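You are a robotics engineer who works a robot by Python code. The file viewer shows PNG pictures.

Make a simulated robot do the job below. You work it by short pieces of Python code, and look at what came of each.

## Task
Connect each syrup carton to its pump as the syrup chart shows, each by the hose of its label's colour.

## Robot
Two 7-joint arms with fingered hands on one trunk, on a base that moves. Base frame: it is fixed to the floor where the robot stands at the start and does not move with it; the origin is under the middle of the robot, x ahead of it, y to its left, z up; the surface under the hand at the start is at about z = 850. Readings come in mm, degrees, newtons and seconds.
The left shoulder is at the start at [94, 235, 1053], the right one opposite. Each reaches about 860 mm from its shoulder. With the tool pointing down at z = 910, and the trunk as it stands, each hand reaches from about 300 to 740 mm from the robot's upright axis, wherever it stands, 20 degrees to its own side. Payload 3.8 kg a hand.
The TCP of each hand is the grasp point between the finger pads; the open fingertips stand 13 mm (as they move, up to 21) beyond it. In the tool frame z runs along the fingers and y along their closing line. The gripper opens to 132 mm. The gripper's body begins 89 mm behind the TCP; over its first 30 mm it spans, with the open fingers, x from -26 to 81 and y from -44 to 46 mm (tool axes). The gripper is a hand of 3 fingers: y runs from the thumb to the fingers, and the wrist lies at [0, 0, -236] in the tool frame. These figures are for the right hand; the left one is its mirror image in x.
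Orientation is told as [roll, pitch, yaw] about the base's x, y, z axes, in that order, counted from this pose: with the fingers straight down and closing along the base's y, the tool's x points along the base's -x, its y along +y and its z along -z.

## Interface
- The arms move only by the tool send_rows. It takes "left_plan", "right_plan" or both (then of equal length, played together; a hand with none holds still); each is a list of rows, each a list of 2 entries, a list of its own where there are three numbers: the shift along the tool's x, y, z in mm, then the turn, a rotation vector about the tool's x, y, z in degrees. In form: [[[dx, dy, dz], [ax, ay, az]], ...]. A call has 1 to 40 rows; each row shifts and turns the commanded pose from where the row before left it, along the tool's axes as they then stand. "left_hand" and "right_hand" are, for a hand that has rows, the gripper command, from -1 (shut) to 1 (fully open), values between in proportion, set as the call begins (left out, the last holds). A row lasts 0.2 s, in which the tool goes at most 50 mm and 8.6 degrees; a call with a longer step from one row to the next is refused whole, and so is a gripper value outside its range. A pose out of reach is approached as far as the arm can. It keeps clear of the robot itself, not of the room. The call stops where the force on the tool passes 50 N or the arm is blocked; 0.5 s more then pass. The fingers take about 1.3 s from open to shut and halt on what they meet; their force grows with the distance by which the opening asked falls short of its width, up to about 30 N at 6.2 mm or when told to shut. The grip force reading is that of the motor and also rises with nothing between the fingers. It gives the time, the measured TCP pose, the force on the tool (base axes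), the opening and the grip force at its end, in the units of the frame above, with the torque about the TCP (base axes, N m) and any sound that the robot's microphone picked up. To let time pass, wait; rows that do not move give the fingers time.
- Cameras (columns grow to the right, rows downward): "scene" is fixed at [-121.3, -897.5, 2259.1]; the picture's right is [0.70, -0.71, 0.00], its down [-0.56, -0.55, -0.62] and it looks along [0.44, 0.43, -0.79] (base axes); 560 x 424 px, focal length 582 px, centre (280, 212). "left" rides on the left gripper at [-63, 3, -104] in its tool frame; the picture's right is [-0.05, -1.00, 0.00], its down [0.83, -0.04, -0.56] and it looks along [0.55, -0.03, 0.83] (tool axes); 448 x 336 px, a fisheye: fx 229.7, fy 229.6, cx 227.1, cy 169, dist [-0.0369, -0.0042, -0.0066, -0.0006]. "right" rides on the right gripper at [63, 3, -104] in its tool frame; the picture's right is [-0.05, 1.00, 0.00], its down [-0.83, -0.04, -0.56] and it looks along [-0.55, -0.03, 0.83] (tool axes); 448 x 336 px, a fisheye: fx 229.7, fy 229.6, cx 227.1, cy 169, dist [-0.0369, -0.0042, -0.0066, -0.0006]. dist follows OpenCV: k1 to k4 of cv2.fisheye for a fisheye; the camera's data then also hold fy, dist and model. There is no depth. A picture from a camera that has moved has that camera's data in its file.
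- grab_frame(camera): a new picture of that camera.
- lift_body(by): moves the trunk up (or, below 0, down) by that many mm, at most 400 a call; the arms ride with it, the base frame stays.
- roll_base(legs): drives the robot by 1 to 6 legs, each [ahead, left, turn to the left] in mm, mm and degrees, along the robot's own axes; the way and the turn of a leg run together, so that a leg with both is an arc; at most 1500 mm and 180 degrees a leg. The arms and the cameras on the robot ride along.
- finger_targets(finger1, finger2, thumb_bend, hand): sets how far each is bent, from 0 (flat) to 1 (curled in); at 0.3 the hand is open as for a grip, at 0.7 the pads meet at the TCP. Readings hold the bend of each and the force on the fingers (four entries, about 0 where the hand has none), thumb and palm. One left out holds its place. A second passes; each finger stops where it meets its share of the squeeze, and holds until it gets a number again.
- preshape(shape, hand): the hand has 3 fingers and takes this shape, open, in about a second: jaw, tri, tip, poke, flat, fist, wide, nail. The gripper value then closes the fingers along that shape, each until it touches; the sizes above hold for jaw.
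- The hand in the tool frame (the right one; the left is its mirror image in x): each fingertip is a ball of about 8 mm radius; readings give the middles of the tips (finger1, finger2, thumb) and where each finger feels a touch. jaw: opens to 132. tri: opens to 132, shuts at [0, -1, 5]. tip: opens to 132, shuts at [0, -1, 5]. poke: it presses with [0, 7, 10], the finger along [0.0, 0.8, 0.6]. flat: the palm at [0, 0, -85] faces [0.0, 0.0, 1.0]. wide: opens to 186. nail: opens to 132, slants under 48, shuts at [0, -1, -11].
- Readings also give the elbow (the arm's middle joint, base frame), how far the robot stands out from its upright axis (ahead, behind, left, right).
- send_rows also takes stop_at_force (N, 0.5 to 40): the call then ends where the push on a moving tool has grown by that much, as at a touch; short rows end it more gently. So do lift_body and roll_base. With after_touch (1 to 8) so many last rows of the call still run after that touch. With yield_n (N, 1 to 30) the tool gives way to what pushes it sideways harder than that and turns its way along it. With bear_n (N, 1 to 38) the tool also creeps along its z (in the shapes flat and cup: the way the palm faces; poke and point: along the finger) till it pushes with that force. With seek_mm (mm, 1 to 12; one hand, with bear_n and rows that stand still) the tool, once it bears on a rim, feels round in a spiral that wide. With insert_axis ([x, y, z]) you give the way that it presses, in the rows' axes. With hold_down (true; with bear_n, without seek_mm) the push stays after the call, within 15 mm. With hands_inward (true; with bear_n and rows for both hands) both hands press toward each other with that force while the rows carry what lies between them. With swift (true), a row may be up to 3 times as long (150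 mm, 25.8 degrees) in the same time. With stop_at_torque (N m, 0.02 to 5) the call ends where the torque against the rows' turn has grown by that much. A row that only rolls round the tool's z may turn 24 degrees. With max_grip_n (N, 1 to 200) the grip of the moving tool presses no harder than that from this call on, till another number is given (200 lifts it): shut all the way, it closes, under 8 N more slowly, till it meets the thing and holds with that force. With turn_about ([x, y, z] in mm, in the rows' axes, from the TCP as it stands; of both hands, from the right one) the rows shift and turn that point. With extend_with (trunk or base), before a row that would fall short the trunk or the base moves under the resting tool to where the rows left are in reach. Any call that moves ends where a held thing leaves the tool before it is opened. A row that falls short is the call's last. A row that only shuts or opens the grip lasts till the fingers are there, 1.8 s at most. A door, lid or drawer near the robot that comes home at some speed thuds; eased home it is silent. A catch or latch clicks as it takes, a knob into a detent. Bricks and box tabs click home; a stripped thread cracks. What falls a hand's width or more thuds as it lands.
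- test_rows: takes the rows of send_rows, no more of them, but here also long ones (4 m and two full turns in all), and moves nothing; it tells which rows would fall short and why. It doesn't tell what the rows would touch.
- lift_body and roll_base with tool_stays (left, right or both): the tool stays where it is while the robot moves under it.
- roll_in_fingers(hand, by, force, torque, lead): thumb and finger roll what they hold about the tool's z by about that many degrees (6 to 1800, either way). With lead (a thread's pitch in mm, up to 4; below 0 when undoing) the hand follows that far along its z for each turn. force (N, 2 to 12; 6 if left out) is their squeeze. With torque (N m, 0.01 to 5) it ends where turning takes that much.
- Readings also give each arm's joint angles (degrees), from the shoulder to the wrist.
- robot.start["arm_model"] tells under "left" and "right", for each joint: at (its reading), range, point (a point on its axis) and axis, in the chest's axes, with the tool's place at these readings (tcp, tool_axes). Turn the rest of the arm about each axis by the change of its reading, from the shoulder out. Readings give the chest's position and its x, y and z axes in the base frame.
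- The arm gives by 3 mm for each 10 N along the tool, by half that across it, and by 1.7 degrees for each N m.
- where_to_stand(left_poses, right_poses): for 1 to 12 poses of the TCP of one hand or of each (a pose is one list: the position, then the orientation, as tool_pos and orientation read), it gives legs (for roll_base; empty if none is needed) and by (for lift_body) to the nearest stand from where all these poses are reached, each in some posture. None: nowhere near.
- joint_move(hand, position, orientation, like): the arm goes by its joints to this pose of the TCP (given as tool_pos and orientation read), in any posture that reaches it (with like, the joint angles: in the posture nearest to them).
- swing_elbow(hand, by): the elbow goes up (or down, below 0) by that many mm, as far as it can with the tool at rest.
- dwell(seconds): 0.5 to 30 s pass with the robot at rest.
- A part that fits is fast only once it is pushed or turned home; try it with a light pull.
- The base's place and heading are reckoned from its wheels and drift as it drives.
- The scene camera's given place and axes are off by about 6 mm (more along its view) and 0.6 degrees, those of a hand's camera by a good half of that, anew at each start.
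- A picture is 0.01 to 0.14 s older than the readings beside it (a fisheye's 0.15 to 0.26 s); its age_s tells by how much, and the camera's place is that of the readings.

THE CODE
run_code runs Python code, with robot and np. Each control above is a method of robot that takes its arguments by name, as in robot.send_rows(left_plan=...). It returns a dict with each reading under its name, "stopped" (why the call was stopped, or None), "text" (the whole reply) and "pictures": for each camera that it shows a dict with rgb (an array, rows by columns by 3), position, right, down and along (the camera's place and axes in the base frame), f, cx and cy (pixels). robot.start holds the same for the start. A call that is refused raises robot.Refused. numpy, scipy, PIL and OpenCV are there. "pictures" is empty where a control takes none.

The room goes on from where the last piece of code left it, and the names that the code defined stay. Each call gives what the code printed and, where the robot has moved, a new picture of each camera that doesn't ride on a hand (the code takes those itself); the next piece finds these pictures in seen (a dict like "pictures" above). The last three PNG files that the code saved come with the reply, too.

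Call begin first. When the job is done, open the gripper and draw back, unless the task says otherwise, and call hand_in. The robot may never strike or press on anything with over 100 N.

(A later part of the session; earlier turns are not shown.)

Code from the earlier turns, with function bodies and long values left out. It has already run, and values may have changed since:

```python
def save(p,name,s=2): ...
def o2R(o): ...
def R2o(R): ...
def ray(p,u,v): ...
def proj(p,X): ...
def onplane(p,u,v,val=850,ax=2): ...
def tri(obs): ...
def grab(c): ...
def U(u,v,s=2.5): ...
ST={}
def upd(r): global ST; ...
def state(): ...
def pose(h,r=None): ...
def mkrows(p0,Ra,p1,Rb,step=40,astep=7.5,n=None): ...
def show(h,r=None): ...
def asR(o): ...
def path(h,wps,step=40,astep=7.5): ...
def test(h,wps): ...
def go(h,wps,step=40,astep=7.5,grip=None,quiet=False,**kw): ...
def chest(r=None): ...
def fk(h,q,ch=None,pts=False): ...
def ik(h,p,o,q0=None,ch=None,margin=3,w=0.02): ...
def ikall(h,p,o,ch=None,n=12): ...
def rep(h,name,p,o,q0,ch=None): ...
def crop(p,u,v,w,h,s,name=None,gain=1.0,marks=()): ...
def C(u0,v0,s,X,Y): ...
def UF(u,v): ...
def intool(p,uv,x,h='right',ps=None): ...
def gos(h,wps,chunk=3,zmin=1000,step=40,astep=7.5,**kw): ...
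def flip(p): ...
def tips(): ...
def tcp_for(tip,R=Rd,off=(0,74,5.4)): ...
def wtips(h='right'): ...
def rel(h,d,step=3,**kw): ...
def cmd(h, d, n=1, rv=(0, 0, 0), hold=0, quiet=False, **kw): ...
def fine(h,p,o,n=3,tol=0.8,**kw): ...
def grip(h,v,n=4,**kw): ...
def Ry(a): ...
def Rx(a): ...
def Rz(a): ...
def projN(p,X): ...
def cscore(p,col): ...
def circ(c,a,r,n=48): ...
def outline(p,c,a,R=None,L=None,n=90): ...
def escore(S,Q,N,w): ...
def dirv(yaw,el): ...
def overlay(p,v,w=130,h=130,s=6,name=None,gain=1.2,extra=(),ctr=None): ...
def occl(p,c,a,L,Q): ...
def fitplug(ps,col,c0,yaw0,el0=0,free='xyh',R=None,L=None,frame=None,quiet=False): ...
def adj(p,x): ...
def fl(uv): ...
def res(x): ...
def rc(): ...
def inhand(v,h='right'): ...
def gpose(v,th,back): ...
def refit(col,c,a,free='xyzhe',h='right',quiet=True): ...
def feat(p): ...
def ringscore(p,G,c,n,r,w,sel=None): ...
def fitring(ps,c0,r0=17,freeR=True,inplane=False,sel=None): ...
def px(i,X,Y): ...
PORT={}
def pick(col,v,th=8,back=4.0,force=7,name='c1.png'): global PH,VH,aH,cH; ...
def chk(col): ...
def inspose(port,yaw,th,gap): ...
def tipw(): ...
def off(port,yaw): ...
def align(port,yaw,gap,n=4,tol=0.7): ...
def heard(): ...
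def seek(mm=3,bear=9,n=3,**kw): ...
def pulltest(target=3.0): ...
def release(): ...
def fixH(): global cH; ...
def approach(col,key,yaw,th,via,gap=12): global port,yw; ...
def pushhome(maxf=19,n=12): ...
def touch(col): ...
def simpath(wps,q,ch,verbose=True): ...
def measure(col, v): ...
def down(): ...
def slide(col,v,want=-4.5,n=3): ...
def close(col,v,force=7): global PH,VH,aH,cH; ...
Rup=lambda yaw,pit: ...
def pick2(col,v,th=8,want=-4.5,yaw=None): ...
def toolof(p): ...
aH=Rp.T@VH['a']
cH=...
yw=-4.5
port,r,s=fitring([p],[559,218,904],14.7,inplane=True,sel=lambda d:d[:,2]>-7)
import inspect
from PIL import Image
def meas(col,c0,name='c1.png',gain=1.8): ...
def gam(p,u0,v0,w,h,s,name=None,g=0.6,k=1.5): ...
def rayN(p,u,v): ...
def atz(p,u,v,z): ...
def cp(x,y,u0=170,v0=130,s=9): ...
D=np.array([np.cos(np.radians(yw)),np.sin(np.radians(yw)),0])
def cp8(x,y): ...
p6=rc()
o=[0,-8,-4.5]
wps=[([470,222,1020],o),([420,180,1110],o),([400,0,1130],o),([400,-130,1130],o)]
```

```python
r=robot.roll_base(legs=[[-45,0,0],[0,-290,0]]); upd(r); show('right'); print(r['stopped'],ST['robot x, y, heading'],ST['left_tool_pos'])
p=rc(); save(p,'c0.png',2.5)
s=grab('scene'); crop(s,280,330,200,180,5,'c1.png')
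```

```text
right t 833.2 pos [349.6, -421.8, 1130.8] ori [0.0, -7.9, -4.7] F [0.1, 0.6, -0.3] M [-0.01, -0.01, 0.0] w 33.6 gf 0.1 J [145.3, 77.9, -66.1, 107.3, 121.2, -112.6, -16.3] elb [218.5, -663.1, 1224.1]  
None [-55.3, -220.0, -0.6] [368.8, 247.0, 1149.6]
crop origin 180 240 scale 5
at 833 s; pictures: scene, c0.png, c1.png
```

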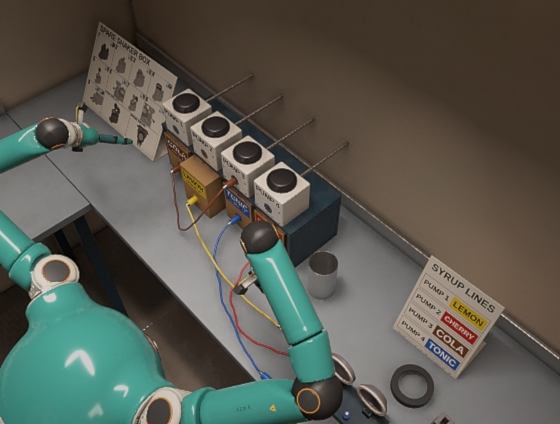

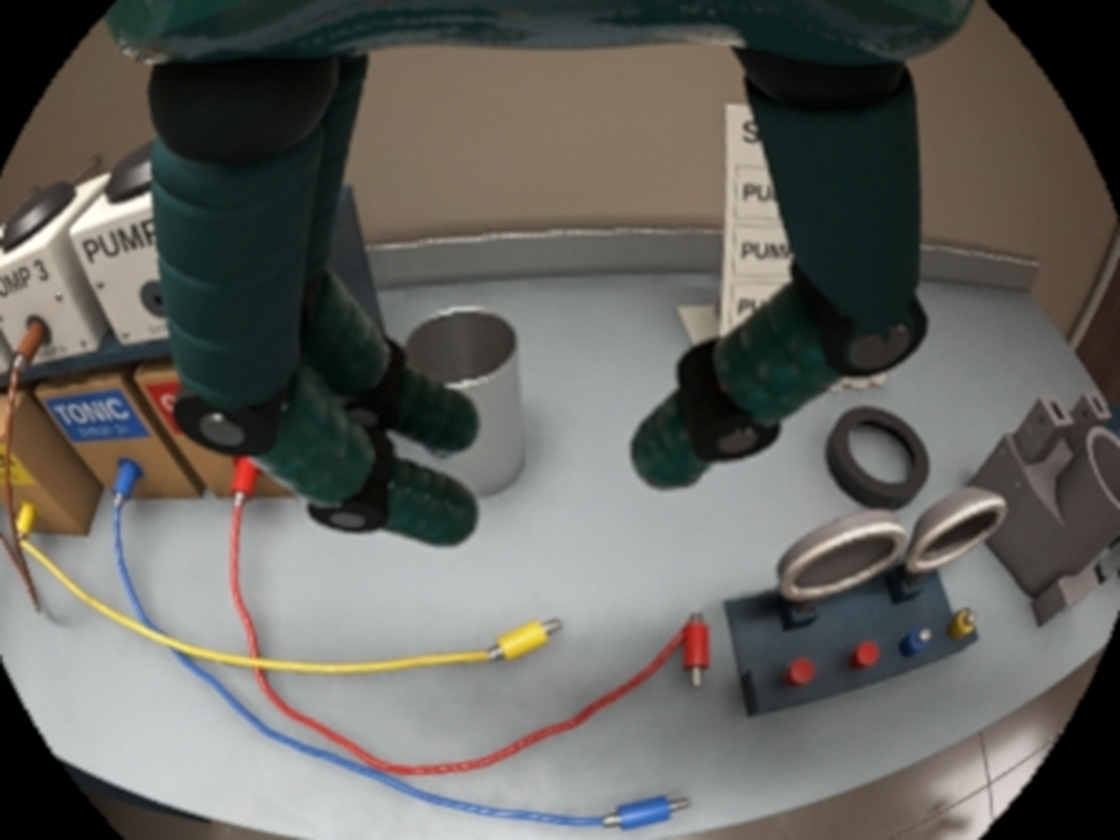

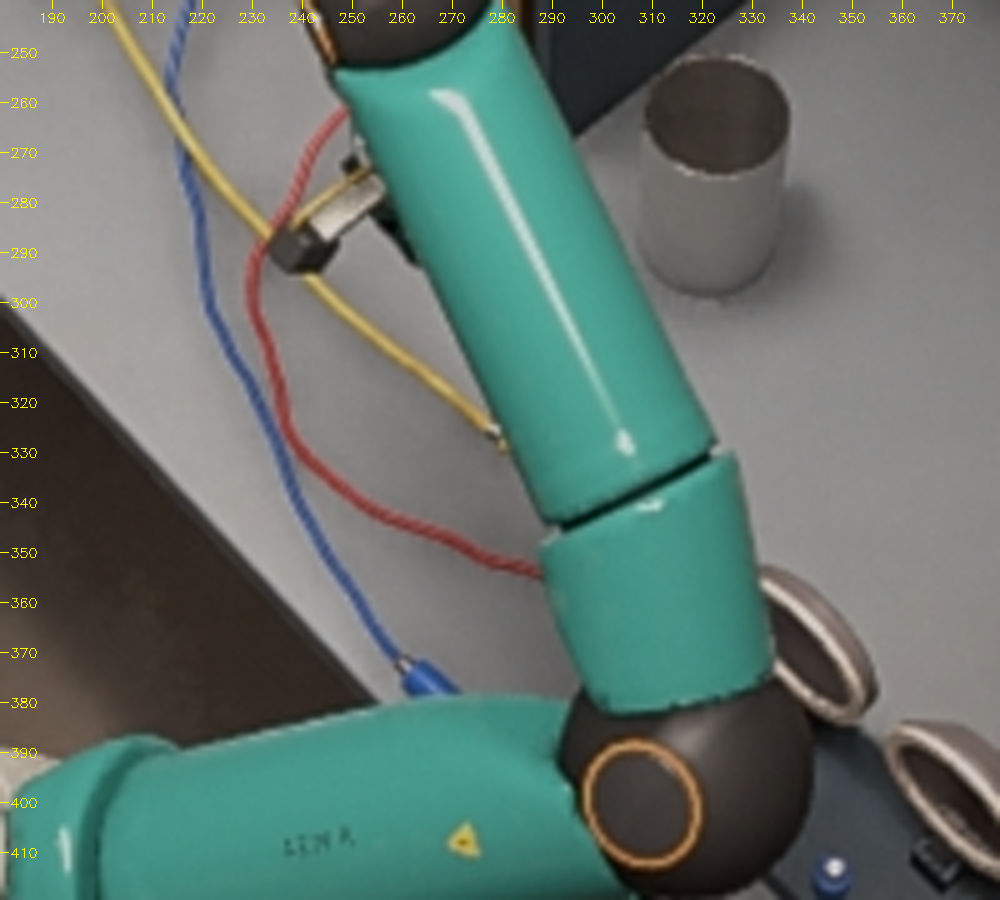

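```python
def loc(p,a,b,z=859.1):
    A=atz(p,a[0]/2.5-0.3,a[1]/2.5-0.3,z); B=atz(p,b[0]/2.5-0.3,b[1]/2.5-0.3,z)
    d=B-A
    return A,B,np.degrees(np.arctan2(d[1],d[0])),np.linalg.norm(d)
print('yellow',loc(p,(500,648),(545,632)))
print('red',loc(p,(696,626),(696,668)))
print('blue',loc(p,(620,818),(668,808)))
for nm,q in dict(plateTL=(724,602),plateBL=(750,714),plateBR=(978,640)).items(): print(nm,atz(p,q[0]/2.5,q[1]/2.5,858))
A,B,hd,_=loc(p,(500,648),(545,632)); c=(A+B)/2
v=fitplug(p,'yellow',c,hd); print(v)
o=[0,-8,v['h']]
wps=[([v['c'][0]-5,v['c'][1]+8,1020],o),(v['c']+[0,0,62],o)]
test('right',wps)
```

```text
yellow (array([ 400.6, -390.5,  859.1]), array([ 408.6, -421.8,  859.1]), np.float64(-75.65819691125625), np.float64(32.225633085138))
red (array([ 395. , -524.3,  859.1]), array([ 364.7, -516.9,  859.1]), np.float64(166.33587479101683), np.float64(31.19538178432778))
blue (array([ 272.4, -449.4,  859.1]), array([ 272.7, -479.4,  859.1]), np.float64(-89.53333000944774), np.float64(30.07314193512722))
plateTL [ 408.3 -549.9  858. ]
plateBL [ 322.6 -546.3  858. ]
plateBR [ 310.7 -761.6  858. ]
fit yellow [ 404.6 -405.6  859.1] yaw -69.3 el 0.0 R 8.55 L 30.0 score 3.01
{'x': np.float64(404.6381718701553), 'y': np.float64(-405.5603964702644), 'z': np.float64(859.1), 'h': np.float64(-69.2624570466773), 'e': 0, 'R': 8.55, 'L': 30.0, 'score': np.float64(3.013705839102885), 'c': array([ 404.6, -405.6,  859.1]), 'a': array([ 0.4, -0.9,  0. ])}
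every row is in reach
right fingertips at the last pose, as now bent (base frame): [[425.0, -387.0, 915.0], [432.0, -410.0, 917.0], [382.0, -416.0, 918.0]]
at 833 s; pictures: scene
```

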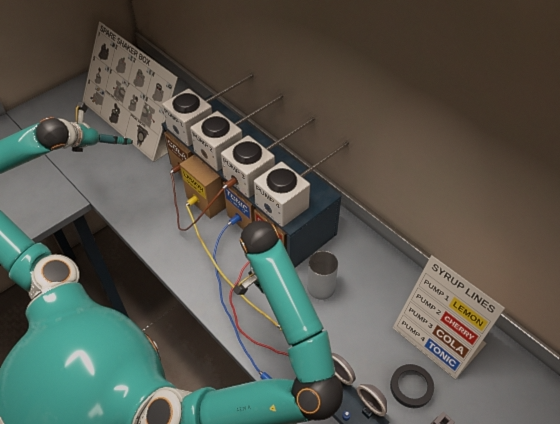

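```python
grip('right',-0.45,3)
gos('right',wps,zmin=1000,step=25,astep=6,chunk=4)
p=rc(); v=fitplug(p,'yellow',v['c'],v['h']); overlay(p,v,200,170,5,'c0.png')
```

```text
right t 833.9 pos [350.8, -423.2, 1130.1] ori [0.0, -7.9, -4.7] F [-1.3, 0.0, -0.3] M [0.03, 0.01, 0.0] w 35.8 gf 0.1 J [145.3, 77.9, -66.1, 107.3, 121.2, -112.6, -16.3] elb [218.5, -663.1, 1224.1]  
   tips [[12.1, 25.9, 4.2], [-11.4, 25.9, 6.5], [0.5, -27.6, 3.7]] [0.1, 0.1, 0.0, 0.0, 0.1, 0.0]
right t 838.8 pos [405.6, -405.4, 919.4] ori [-0.1, -8.0, -69.1] F [0.3, 0.0, -0.1] M [-0.03, -0.01, 0.02] w 36.1 gf 0.0 J [129.8, 70.7, -85.3, 115.0, 102.7, -91.7, 49.9] elb [270.8, -646.5, 1167.0]  
fit yellow [ 406.  -404.1  859.1] yaw -69.7 el 0.0 R 8.55 L 30.0 score 1.97
crop origin 124 143 scale 5
at 839 s; pictures: scene, c0.png
```

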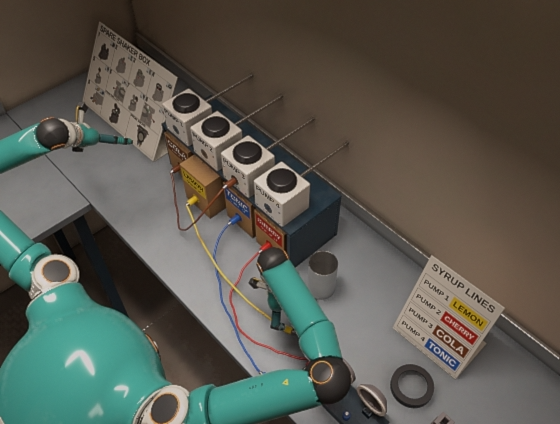

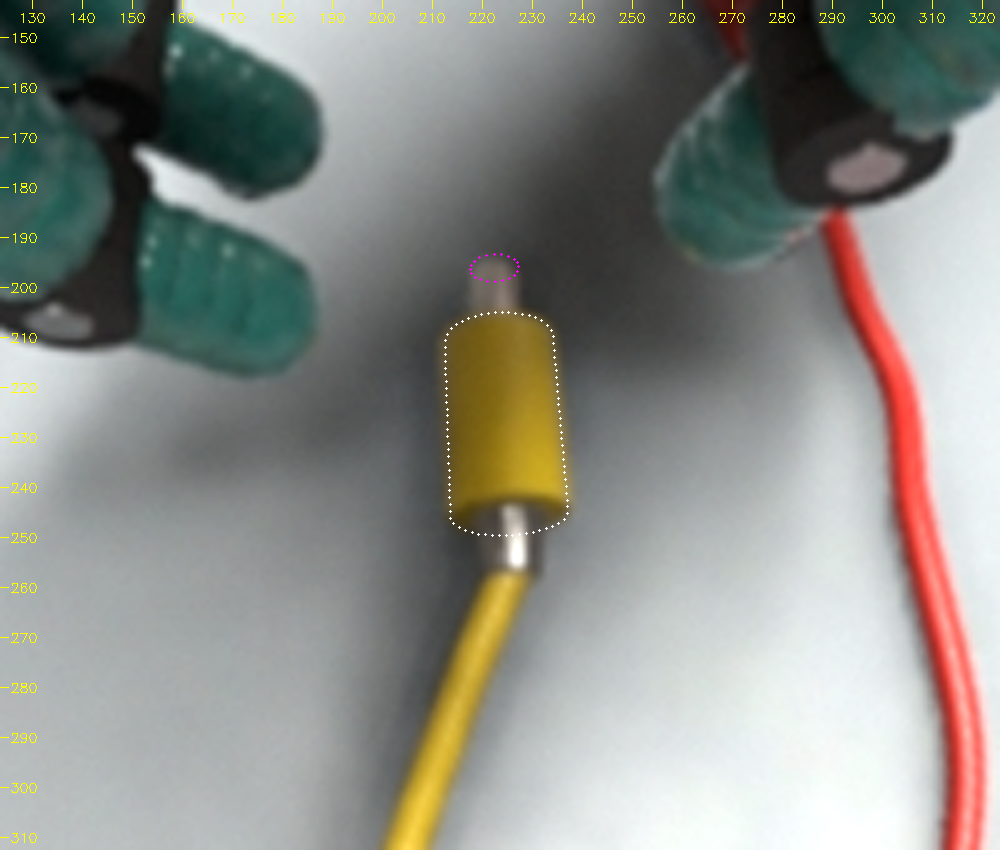

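```python
res=pick2('yellow',v,th=8,want=-4.5)
print('cH',cH,'aH',aH,ST['right_grip_width'],ST['right_finger forces'])
```

```text
right t 841.4 pos [405.5, -400.3, 887.3] ori [0.1, -8.3, -69.7] F [-0.5, -1.5, -0.8] M [0.04, 0.01, 0.01] w 36.1 gf 0.0 J [128.2, 69.5, -88.2, 116.5, 99.5, -88.2, 52.5] elb [275.5, -642.2, 1156.7]  
fit yellow [ 404.6 -406.1  859.1] yaw -70.8 el 0.0 R 8.55 L 30.0 score 1.62
right t 842.6 pos [402.7, -402.1, 871.7] ori [0.0, -8.1, -71.0] F [-0.3, -1.0, -0.5] M [-0.02, 0.01, -0.06] w 36.1 gf 0.1 J [126.6, 69.4, -88.8, 117.2, 98.3, -86.9, 54.3] elb [276.3, -641.3, 1150.5]  
down z 866.3 [-0.08, -0.17, 1.41]
  in tool: c [-1.7  0.3  6.5] a [-0.99, 0.007, 0.139] tilt 8.0 side 0.4
   F [0.08, -0.77, 2.22] [401.7, -399.5, 866.8]
  in tool: c [-4.4  0.4  6.9] a [-0.99, 0.016, 0.139] tilt 8.0 side 0.9
press [0.08, -0.77, 2.22]
right t 848.3 pos [401.6, -399.2, 867.0] ori [0.0, -8.1, -71.0] F [-0.3, 0.7, 0.5] M [0.02, -0.02, 0.01] w 10.7 gf 4.9 J [125.9, 68.8, -88.8, 117.4, 97.6, -86.4, 55.0] elb [279.8, -639.9, 1147.4]  
   tips [[12.6, 14.8, 5.1], [-12.1, 13.9, 6.4], [-0.1, -14.6, 5.2]] [1.5, 3.7, 0.1, 0.0, 5.3, 0.0]
  in tool: c [-5.1  0.8  7. ] a [-0.979, -0.146, 0.139] tilt 8.0 side -8.4
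crop origin 156 121 scale 6
[[6.2, 11.0, 6.1], [-11.3, 8.3, 6.8], [-0.9, -8.4, 6.5]]
cH [-5.1  0.8  7. ] aH [-1.  -0.1  0.1] 10.7 [1.5, 3.7, 0.1, 0.0, 5.3, 0.0]
at 848 s; pictures: scene, c1.png
```

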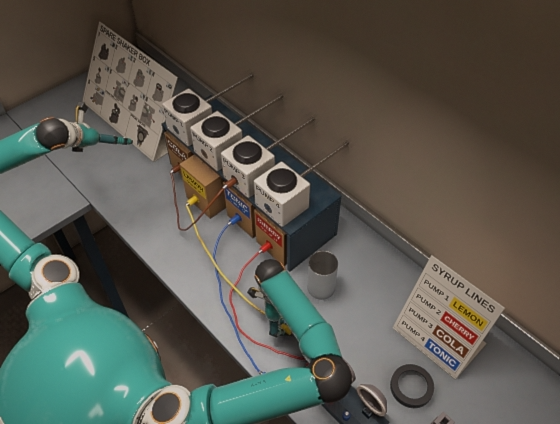

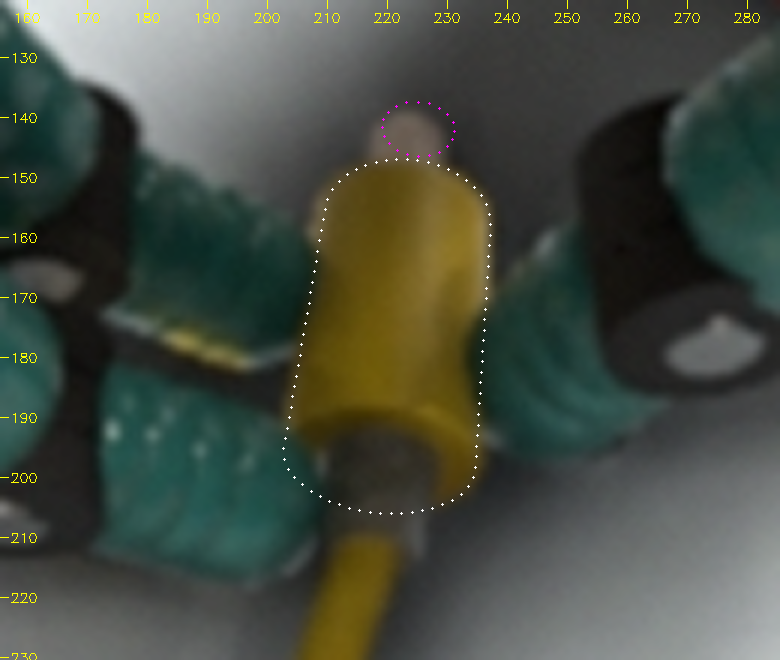

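```python
grip('right',-0.55,4)
p=rc(); v=fitplug(p,'yellow',v['c'],-72)
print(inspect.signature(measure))
r=slide('yellow',v,want=-3.2,n=4)
print(r)
```

```text
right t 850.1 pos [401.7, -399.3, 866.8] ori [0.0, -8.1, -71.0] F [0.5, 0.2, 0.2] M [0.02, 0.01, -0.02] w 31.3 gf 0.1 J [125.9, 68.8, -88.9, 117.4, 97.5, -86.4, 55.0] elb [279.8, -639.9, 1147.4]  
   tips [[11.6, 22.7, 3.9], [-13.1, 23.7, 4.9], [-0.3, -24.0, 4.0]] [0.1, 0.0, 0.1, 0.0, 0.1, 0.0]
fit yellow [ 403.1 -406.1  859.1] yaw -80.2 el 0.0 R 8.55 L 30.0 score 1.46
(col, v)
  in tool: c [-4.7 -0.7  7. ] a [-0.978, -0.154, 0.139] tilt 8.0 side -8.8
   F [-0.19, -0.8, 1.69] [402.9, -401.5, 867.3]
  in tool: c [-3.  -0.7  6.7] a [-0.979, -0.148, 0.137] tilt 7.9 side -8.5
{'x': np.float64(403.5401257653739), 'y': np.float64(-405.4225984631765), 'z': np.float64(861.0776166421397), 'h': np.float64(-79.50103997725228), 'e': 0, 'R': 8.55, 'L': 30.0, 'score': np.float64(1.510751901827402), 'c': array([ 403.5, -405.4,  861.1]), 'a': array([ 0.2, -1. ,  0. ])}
at 852 s; pictures: scene
```

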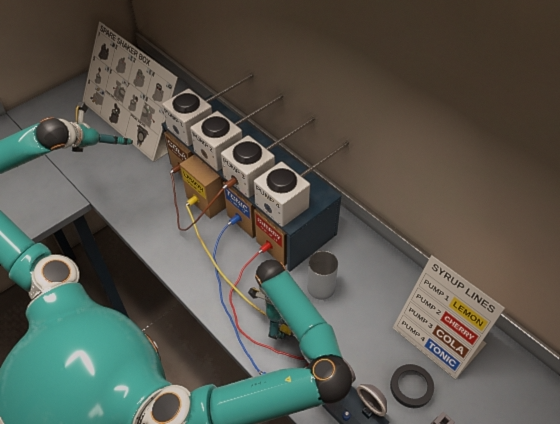

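```python
v=r
P,R=pose('right')
go('right',[(P+[0,0,1.5],[0,-8,-79.5])],step=3,astep=3)
down()
v=slide('yellow',v,want=-3.2,n=4)
close('yellow',v)
print('cH',cH,'aH',aH,ST['right_grip_width'],ST['right_finger forces'])
```

```text
right t 852.9 pos [402.2, -401.5, 866.4] ori [0.1, -7.8, -79.3] F [-0.4, 1.1, 0.9] M [0.0, 0.01, 0.0] w 30.6 gf 0.2 J [125.7, 68.8, -88.8, 116.4, 98.4, -86.9, 62.2] elb [279.4, -638.9, 1147.7]  
down z 866.9 [0.15, -0.02, 0.2]
  in tool: c [-4.7 -0.6  6.9] a [-0.99, -0.005, 0.137] tilt 7.9 side -0.3
   F [0.0, -0.12, 1.88] [403.3, -401.9, 865.7]
  in tool: c [-3.9 -0.7  6.8] a [-0.99, -0.007, 0.137] tilt 7.9 side -0.4
press [0.0, -0.12, 1.88]
right t 858.6 pos [403.1, -401.9, 865.5] ori [0.2, -7.9, -79.3] F [-1.5, -0.3, 2.3] M [-0.03, -0.04, -0.01] w 14.7 gf 7.1 J [125.5, 68.9, -88.7, 116.4, 98.3, -86.9, 62.1] elb [281.5, -640.1, 1149.1]  
   tips [[11.5, 14.2, 5.1], [-11.8, 15.4, 5.1], [-0.2, -15.5, 3.5]] [4.6, 2.1, 0.1, 0.0, 5.6, 0.0]
  in tool: c [-3.9  0.1  6.8] a [-0.99, 0.024, 0.137] tilt 7.9 side 1.4
crop origin 157 125 scale 6
[[12.9, 10.0, 8.4], [-10.7, 9.3, 6.3], [0.7, -9.4, 6.2]]
cH [-3.9  0.1  6.8] aH [-1.   0.   0.1] 14.7 [4.6, 2.1, 0.1, 0.0, 5.6, 0.0]
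at 859 s; pictures: scene, c1.png
```

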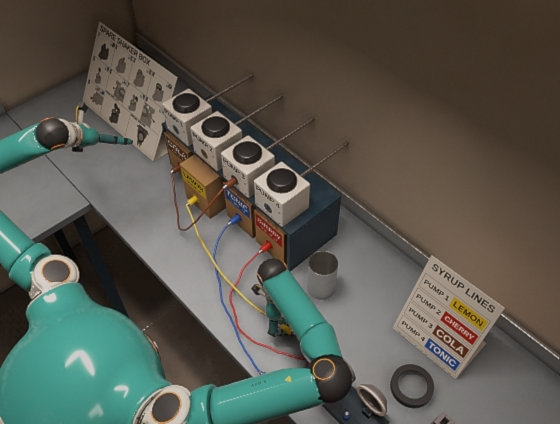

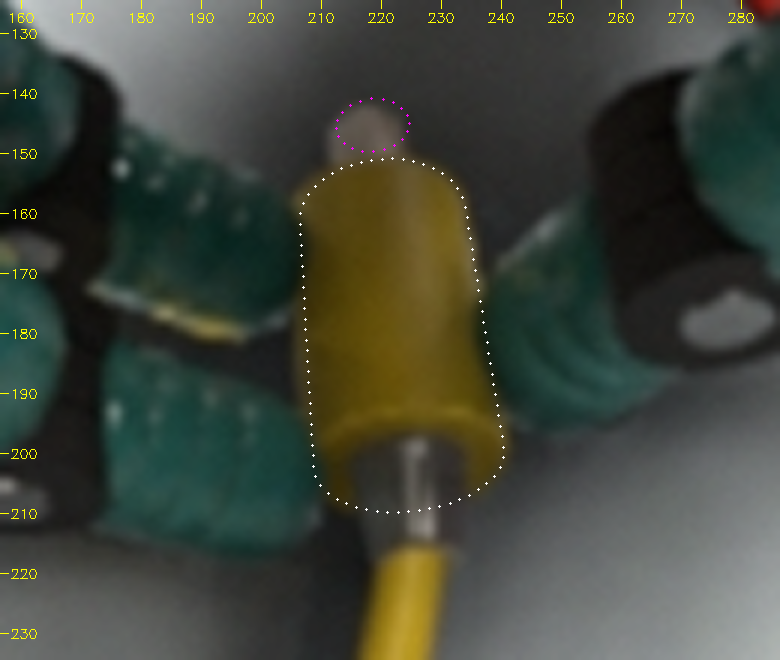

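```python
fixH()
P,R=pose('right')
go('right',[(P+[0,6,18],[0,-8,-79.3])],step=5)
chk('yellow')
wps=[([400,-360,940],[0,-8,-72]),([392,-290,1020],[0,-8,-50]),([385,-230,1080],[0,-8,-30])]
test('right',wps)
gos('right',wps,zmin=1000,step=15,astep=4,chunk=5)
p,vv=chk('yellow'); save(p,'c0.png',2)
```

```text
cH [-4.   0.1  6.9]
right t 859.7 pos [405.1, -397.3, 883.2] ori [-0.2, -8.2, -79.3] F [0.1, -0.4, -0.5] M [0.01, -0.01, -0.01] w 14.7 gf 6.6 J [127.2, 67.9, -87.5, 114.8, 100.5, -89.2, 61.8] elb [283.0, -635.4, 1152.5]  
   plug pixel shift [0.1 0.2] w 14.7 score 1.37
every row is in reach
right fingertips at the last pose, as now bent (base frame): [[381.0, -212.0, 1075.0], [402.0, -223.0, 1078.0], [376.0, -244.0, 1077.0]]
right t 865.3 pos [384.4, -231.5, 1080.9] ori [0.1, -7.8, -29.9] F [-0.3, 0.7, -0.3] M [-0.03, -0.01, 0.05] w 14.7 gf 7.0 J [146.0, 44.4, -71.3, 91.5, 113.5, -106.4, 22.4] elb [303.9, -497.0, 1229.2]  
   plug pixel shift [-0.6  0.3] w 14.7 score 1.94
at 865 s; pictures: scene, c0.png
```

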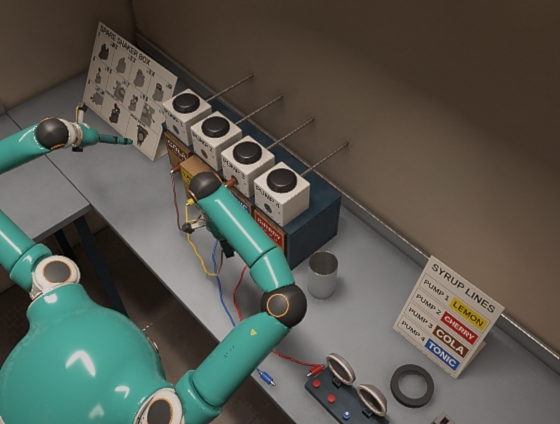

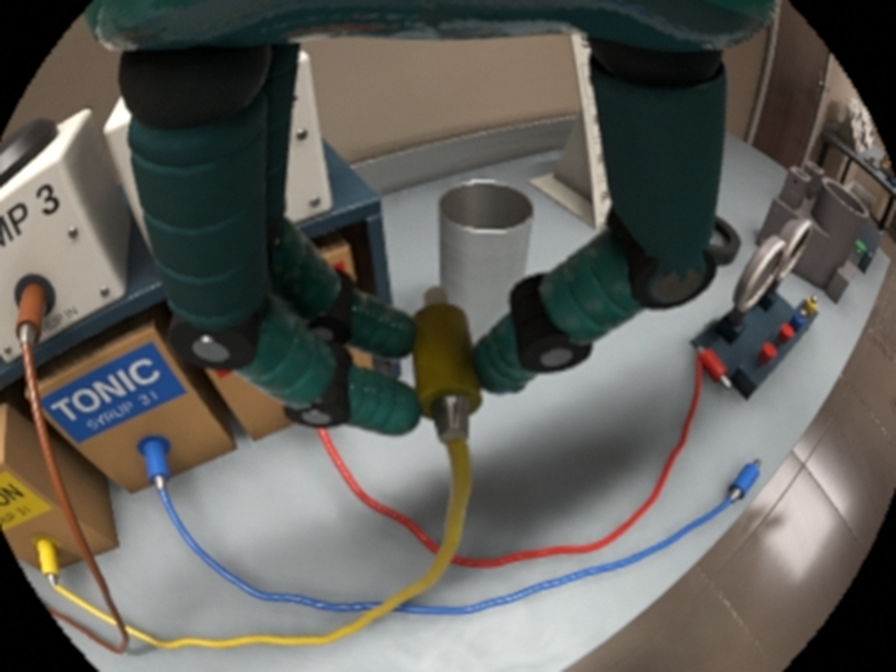

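```python
go('right',[([385,-230,1090],[0,-8,-8])],step=10,astep=4)
r=robot.roll_base(legs=[[0,150,0]]); upd(r); show('right')
p,vv=chk('yellow'); save(p,'c0.png',2)
if not r['stopped']:
    r=robot.roll_base(legs=[[0,140,0]]); upd(r); show('right')
    p,vv=chk('yellow'); save(p,'c1.png',2)
print(ST['robot x, y, heading'])
```

```text
right t 866.8 pos [383.2, -230.1, 1090.4] ori [0.0, -8.1, -8.4] F [-0.5, 0.3, -0.3] M [-0.01, -0.04, -0.04] w 14.7 gf 7.1 J [146.4, 45.9, -70.3, 92.5, 113.5, -104.8, 0.8] elb [299.8, -504.8, 1233.3]  
right t 869.0 pos [386.6, -71.0, 1090.1] ori [0.0, -8.1, -8.3] F [0.6, 0.4, 0.0] M [0.02, -0.01, -0.03] w 14.7 gf 7.0 J [146.5, 45.8, -70.3, 92.2, 113.6, -104.9, 0.9] elb [301.4, -345.6, 1234.8]  
   plug pixel shift [-0.6  0.5] w 14.7 score 2.04
right t 871.1 pos [387.6, 66.8, 1090.8] ori [0.0, -8.1, -8.5] F [-0.1, 0.2, 0.3] M [0.0, 0.02, 0.0] w 14.7 gf 7.4 J [146.5, 45.8, -70.3, 92.2, 113.6, -104.8, 0.9] elb [301.1, -213.0, 1235.6]  
   plug pixel shift [-0.9  0.4] w 14.7 score 1.59
[-57.1, 74.2, -0.7]
at 871 s; pictures: scene, c0.png, c1.png
```

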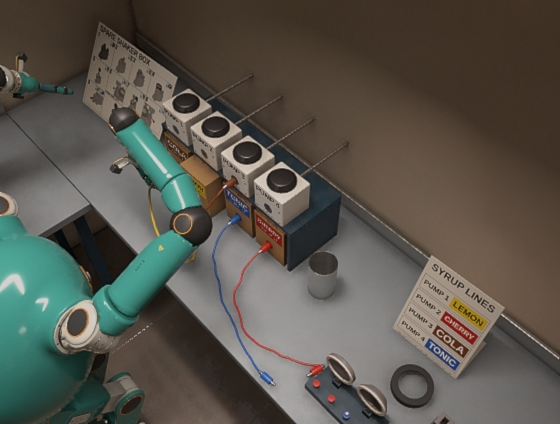

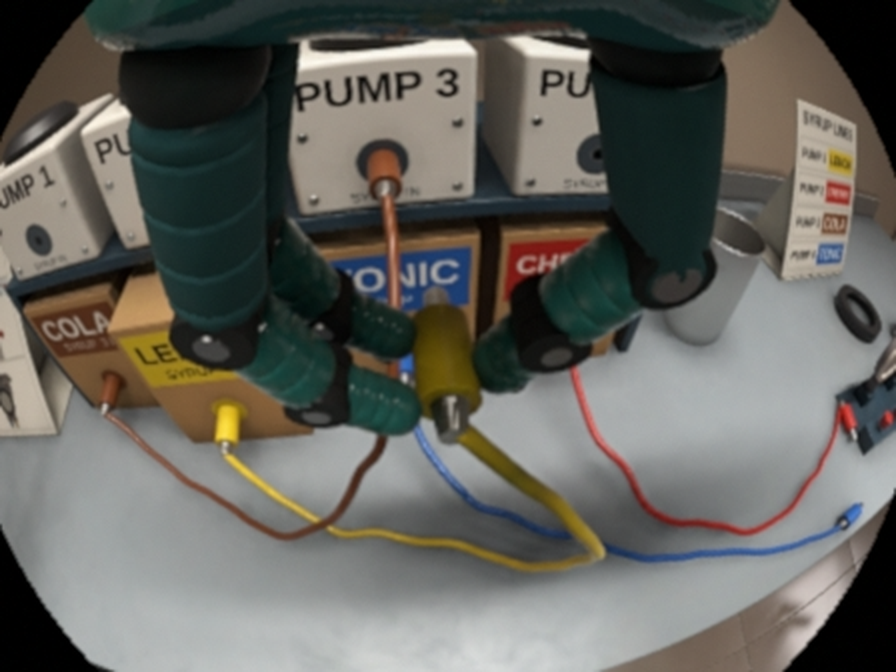

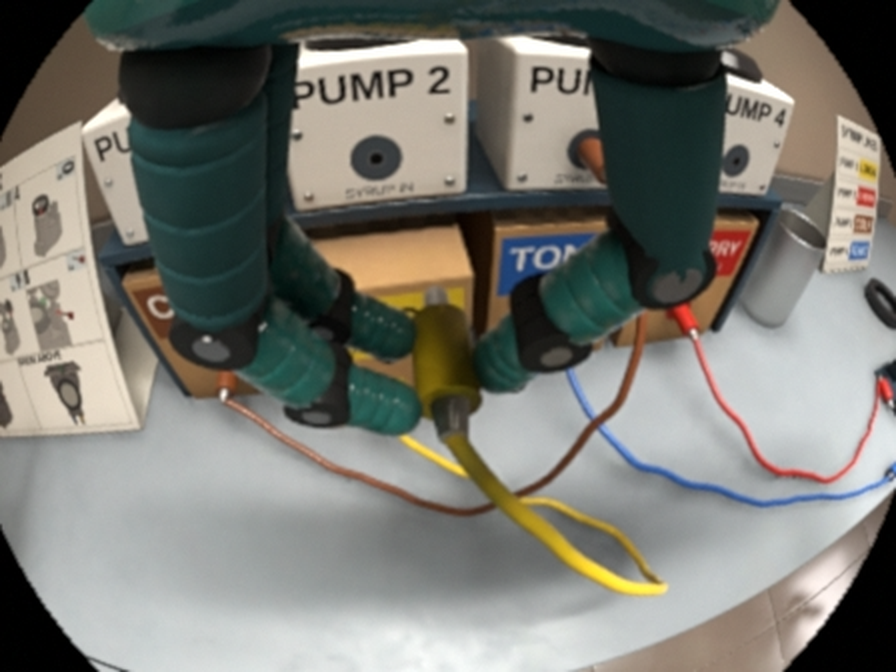

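```python
r=robot.roll_base(legs=[[44,0,0]]); upd(r); show('right'); print(ST['robot x, y, heading'])
pa=rc()
print('P2',fitring([pa],PORT['p2']+[3,3,0],14.8,freeR=False,inplane=True), PORT['p2'])
wps=[([440,150,1085],[0,-8,-4]),([465,210,1078],[0,-8,-4])]
test('right',wps)
gos('right',wps,zmin=1000,step=15,astep=4,chunk=5)
pb,vv=chk('yellow'); save(pb,'c0.png',2.5)
print('P1',fitring([pb],PORT['p1']+[3,3,0],14.8,freeR=False,inplane=True), PORT['p1'])
print('P1 free',fitring([pb],PORT['p1']+[3,3,0],14.8,freeR=False), PORT['p1'])
```

```text
right t 873.0 pos [430.1, 64.5, 1090.4] ori [0.0, -8.1, -8.5] F [-1.0, -0.3, -0.4] M [-0.01, 0.02, 0.03] w 14.7 gf 7.0 J [146.4, 45.8, -70.3, 92.2, 113.6, -104.8, 0.9] elb [347.4, -208.8, 1237.1]  
[-9.4, 75.3, -0.5]
P2 (array([ 563.4,   70.4, 1067.1]), 14.8, np.float64(2.0288146819367547)) [ 560.5   68.7 1065.5]
every row is in reach
right fingertips at the last pose, as now bent (base frame): [[456.0, 225.0, 1072.0], [480.0, 225.0, 1075.0], [466.0, 195.0, 1074.0]]
right t 877.2 pos [467.0, 209.6, 1078.6] ori [0.0, -7.8, -4.2] F [0.7, 0.0, -0.7] M [-0.01, -0.03, 0.0] w 14.6 gf 6.9 J [149.7, 18.7, -73.2, 58.3, 106.9, -103.7, -11.5] elb [340.7, -56.0, 1224.1]  
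   plug pixel shift [-0.9  1. ] w 14.6 score 1.20
P1 (array([ 568.8,  205.3, 1068.8]), 14.8, np.float64(2.01549757892014)) [ 565.8  202.8 1066.3]
P1 free (array([ 566.5,  205.5, 1070.1]), 14.8, np.float64(2.0343686206949956)) [ 565.8  202.8 1066.3]
at 877 s; pictures: scene, c0.png
```

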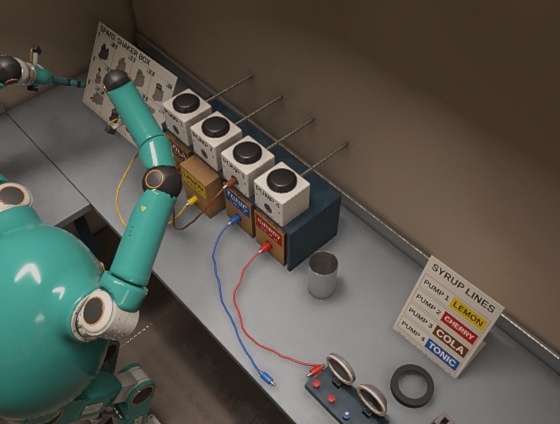

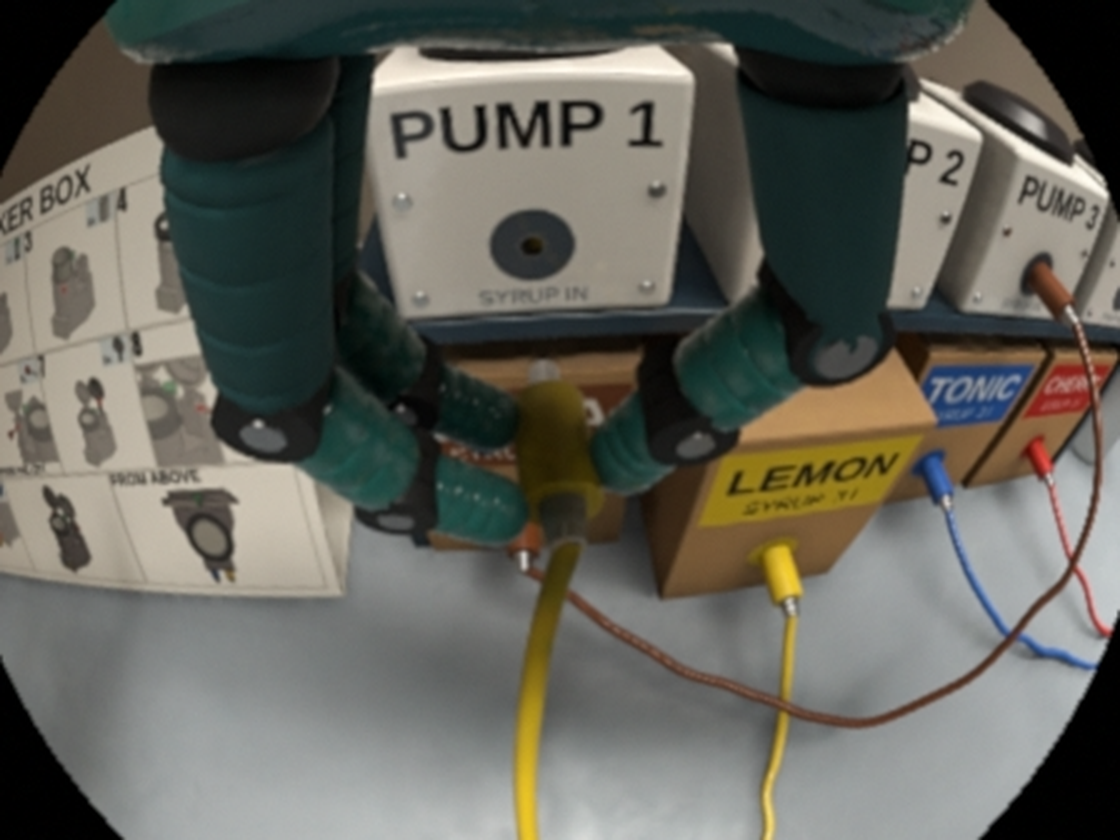

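```python
PORT['p1']=np.array([568.3,205.4,1068.3])
res=approach('yellow','p1',-3.5,8,[])
print(port,yw,off(port,yw))
```

```text
right t 878.5 pos [495.7, 209.5, 1076.1] ori [0.1, -7.7, -3.2] F [0.2, 1.3, -0.2] M [-0.02, -0.01, 0.02] w 14.6 gf 7.0 J [149.1, 15.9, -73.7, 49.4, 104.6, -104.0, -19.0] elb [341.1, -43.8, 1214.0]  
   plug pixel shift [-0.7  0. ] w 14.6 score 1.28
right t 880.8 pos [523.5, 207.8, 1074.7] ori [-0.1, -8.3, -3.2] F [-0.3, 0.4, 0.2] M [0.01, 0.01, -0.01] w 13.4 gf 6.7 J [149.1, 12.4, -74.6, 38.9, 102.2, -104.5, -26.6] elb [330.9, -25.1, 1207.2]  
   plug pixel shift [-1.4  0.9] w 13.4 score 1.37
port now [ 568.4  207.2 1068.6] was [ 568.3  205.4 1068.3] 1.48
off [-10.9  -1.2   0.1]
crop origin 121 96 scale 5
[ 568.4  207.2 1068.6] -3.5 [-10.9  -1.2   0.1]
at 881 s; pictures: scene, c1.png
```

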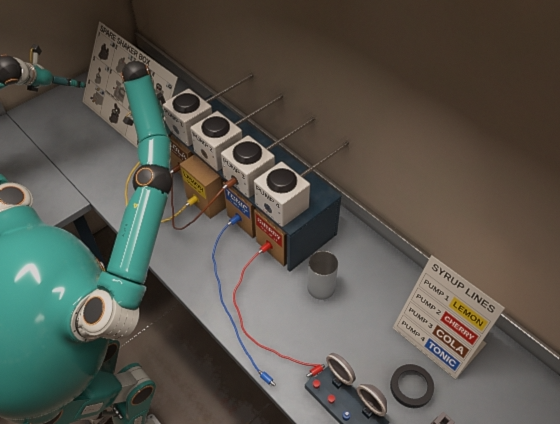

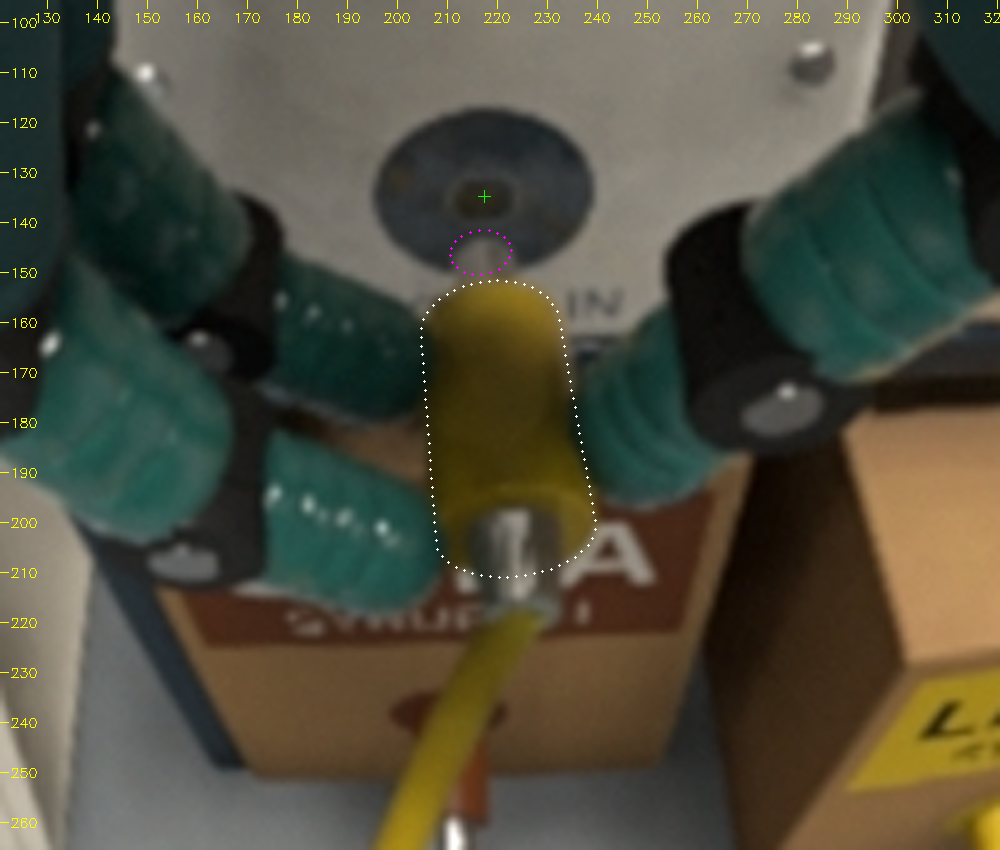

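```python
P,R=pose('right')
test('right',[(P+dirv(yw,0)*40,ST['right_orientation'])])
touch('yellow')
```

```text
right hand would fall short: row 2 (row 2: the arm is stretched; short by 12.0 mm and 0.0 degrees; the last pose is in reach with the trunk moved by 50.0 mm; with extend_with the robot looks for a place from which the rows are in reach)
right fingertips at the last pose, as now bent (base frame): [[553.0, 220.0, 1067.0], [577.0, 219.0, 1071.0], [563.0, 190.0, 1071.0]]
off [-4.1 -0.8  0.5]
touch off [ 6.4 -0.9  1.3] True
   plug pixel shift [0.7 3.1] w 13.1 score 1.12
ring now [ 568.3  205.7 1068.3] off to it [6.4 0.6 1.6]
crop origin 157 100 scale 6
at 884 s; pictures: scene, c1.png
```

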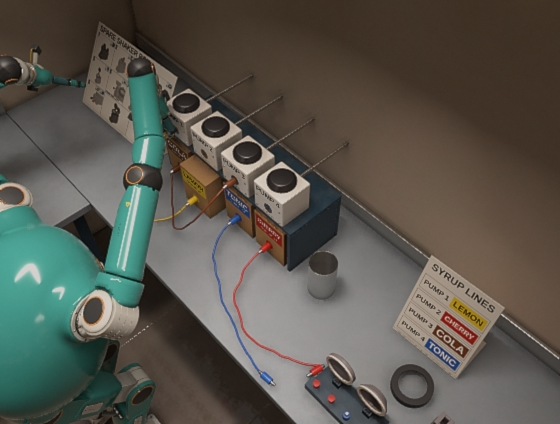

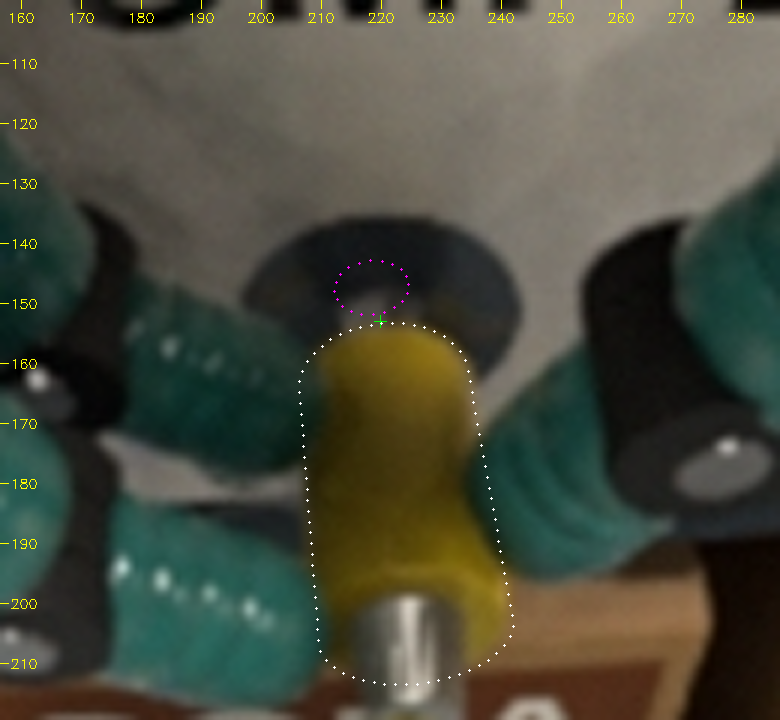

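```python
D=dirv(yw,0)
cmd('right',-D*12,n=6,hold=2)
cmd('right',-D*18,n=4,hold=2)
chk('yellow')
r=robot.lift_body(by=60,tool_stays='right'); upd(r); show('right'); print(r['stopped'],ST['chest position'],ST['left_tool_pos'])
P,R=pose('right')
test('right',[(P+D*55,ST['right_orientation'])])
p,vv=chk('yellow'); overlay(p,vv,130,130,6,'c0.png'); print(off(port,yw))
```

```text
right t 885.9 pos [529.1, 208.5, 1076.2] ori [-0.2, -8.2, -3.7] F [-0.4, -0.1, -0.3] M [-0.02, 0.06, 0.01] w 13.8 gf 6.8 J [149.1, 10.7, -74.2, 35.2, 101.1, -104.9, -28.2] elb [328.4, -17.6, 1204.8]  
   mean F [-0.04, 0.07, -0.09] fing [3.6, 1.4, 0.1, 0.0, 4.9, 0.1] 
right t 887.2 pos [510.4, 210.6, 1074.5] ori [-0.2, -8.2, -3.7] F [0.4, -0.6, 0.0] M [-0.02, -0.02, -0.02] w 13.8 gf 6.8 J [148.6, 13.7, -72.9, 43.9, 101.8, -104.8, -22.2] elb [340.4, -32.9, 1209.9]  
   mean F [0.25, 0.08, -0.58] fing [3.7, 1.4, 0.0, 0.0, 5.0, 0.0] 
   plug pixel shift [0.3 3.9] w 13.8 score 1.20
right t 888.9 pos [511.7, 209.6, 1073.2] ori [-0.2, -8.2, -3.7] F [-0.3, -0.3, -0.3] M [0.0, 0.01, 0.02] w 12.8 gf 7.4 J [136.9, 13.7, -76.2, 50.2, 101.8, -97.6, -20.1] elb [339.3, -46.2, 1247.2]  
None [18.2, 74.0, 1111.2] [415.4, 541.1, 1208.9]
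every row is in reach
right fingertips at the last pose, as now bent (base frame): [[555.0, 221.0, 1068.0], [579.0, 220.0, 1072.0], [565.0, 191.0, 1071.0]]
   plug pixel shift [0.4 4.2] w 12.8 score 1.23
crop origin 158 119 scale 6
[-22.8  -0.5  -1.5]
at 889 s; pictures: scene, c0.png
```

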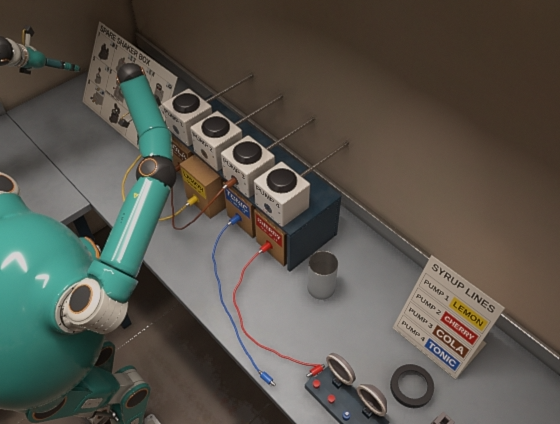

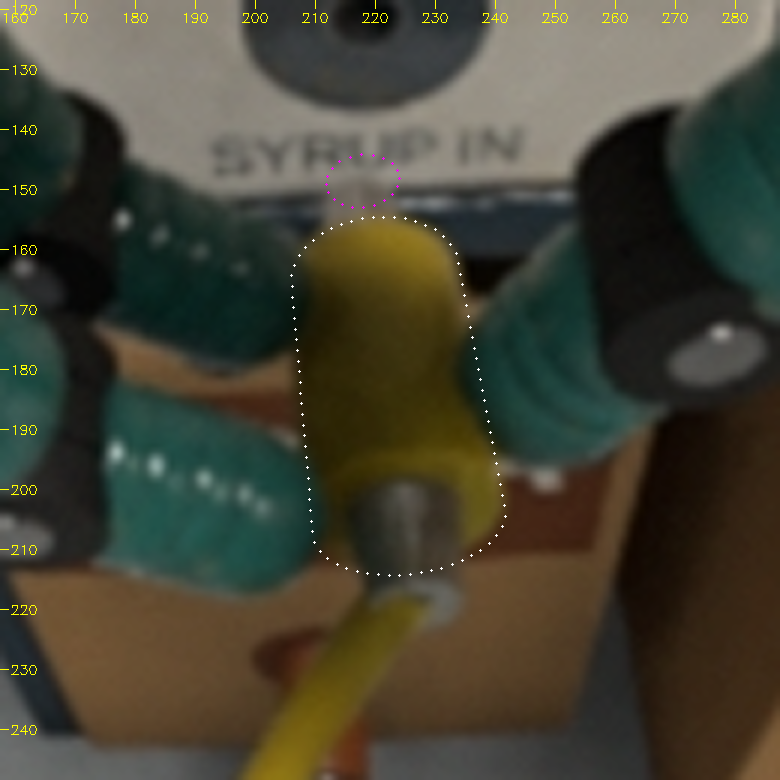

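```python
T=[];K=[]
for i in range(3):
    cmd('right',(0,0,0),n=1,hold=1,quiet=True)
    T.append(ST['right_touch']);K.append(ST['right_fingertips'])
print(np.mean(T,0),np.mean(K,0),ST['right_finger forces'],ST['right_grip_width'])
p=rc(); gam(p,170,120,110,110,9,'c0.png',g=0.7,k=1.4)
print(fitring([p],port,14.8,freeR=False,inplane=True))
```

```text
[[ 11.1   8.3   6.1]
 [-10.8   7.8   8. ]
 [  1.2  -9.    5.9]] [[ 11.3  13.8   5. ]
 [-12.3  14.2   4.9]
 [ -0.5 -14.4   4.4]] [3.9, 1.2, 0.1, 0.1, 4.9, 0.1] 12.8
(array([ 568.4,  207.3, 1068.5]), 14.8, np.float64(1.680285029512038))
at 890 s; pictures: scene, c0.png
```

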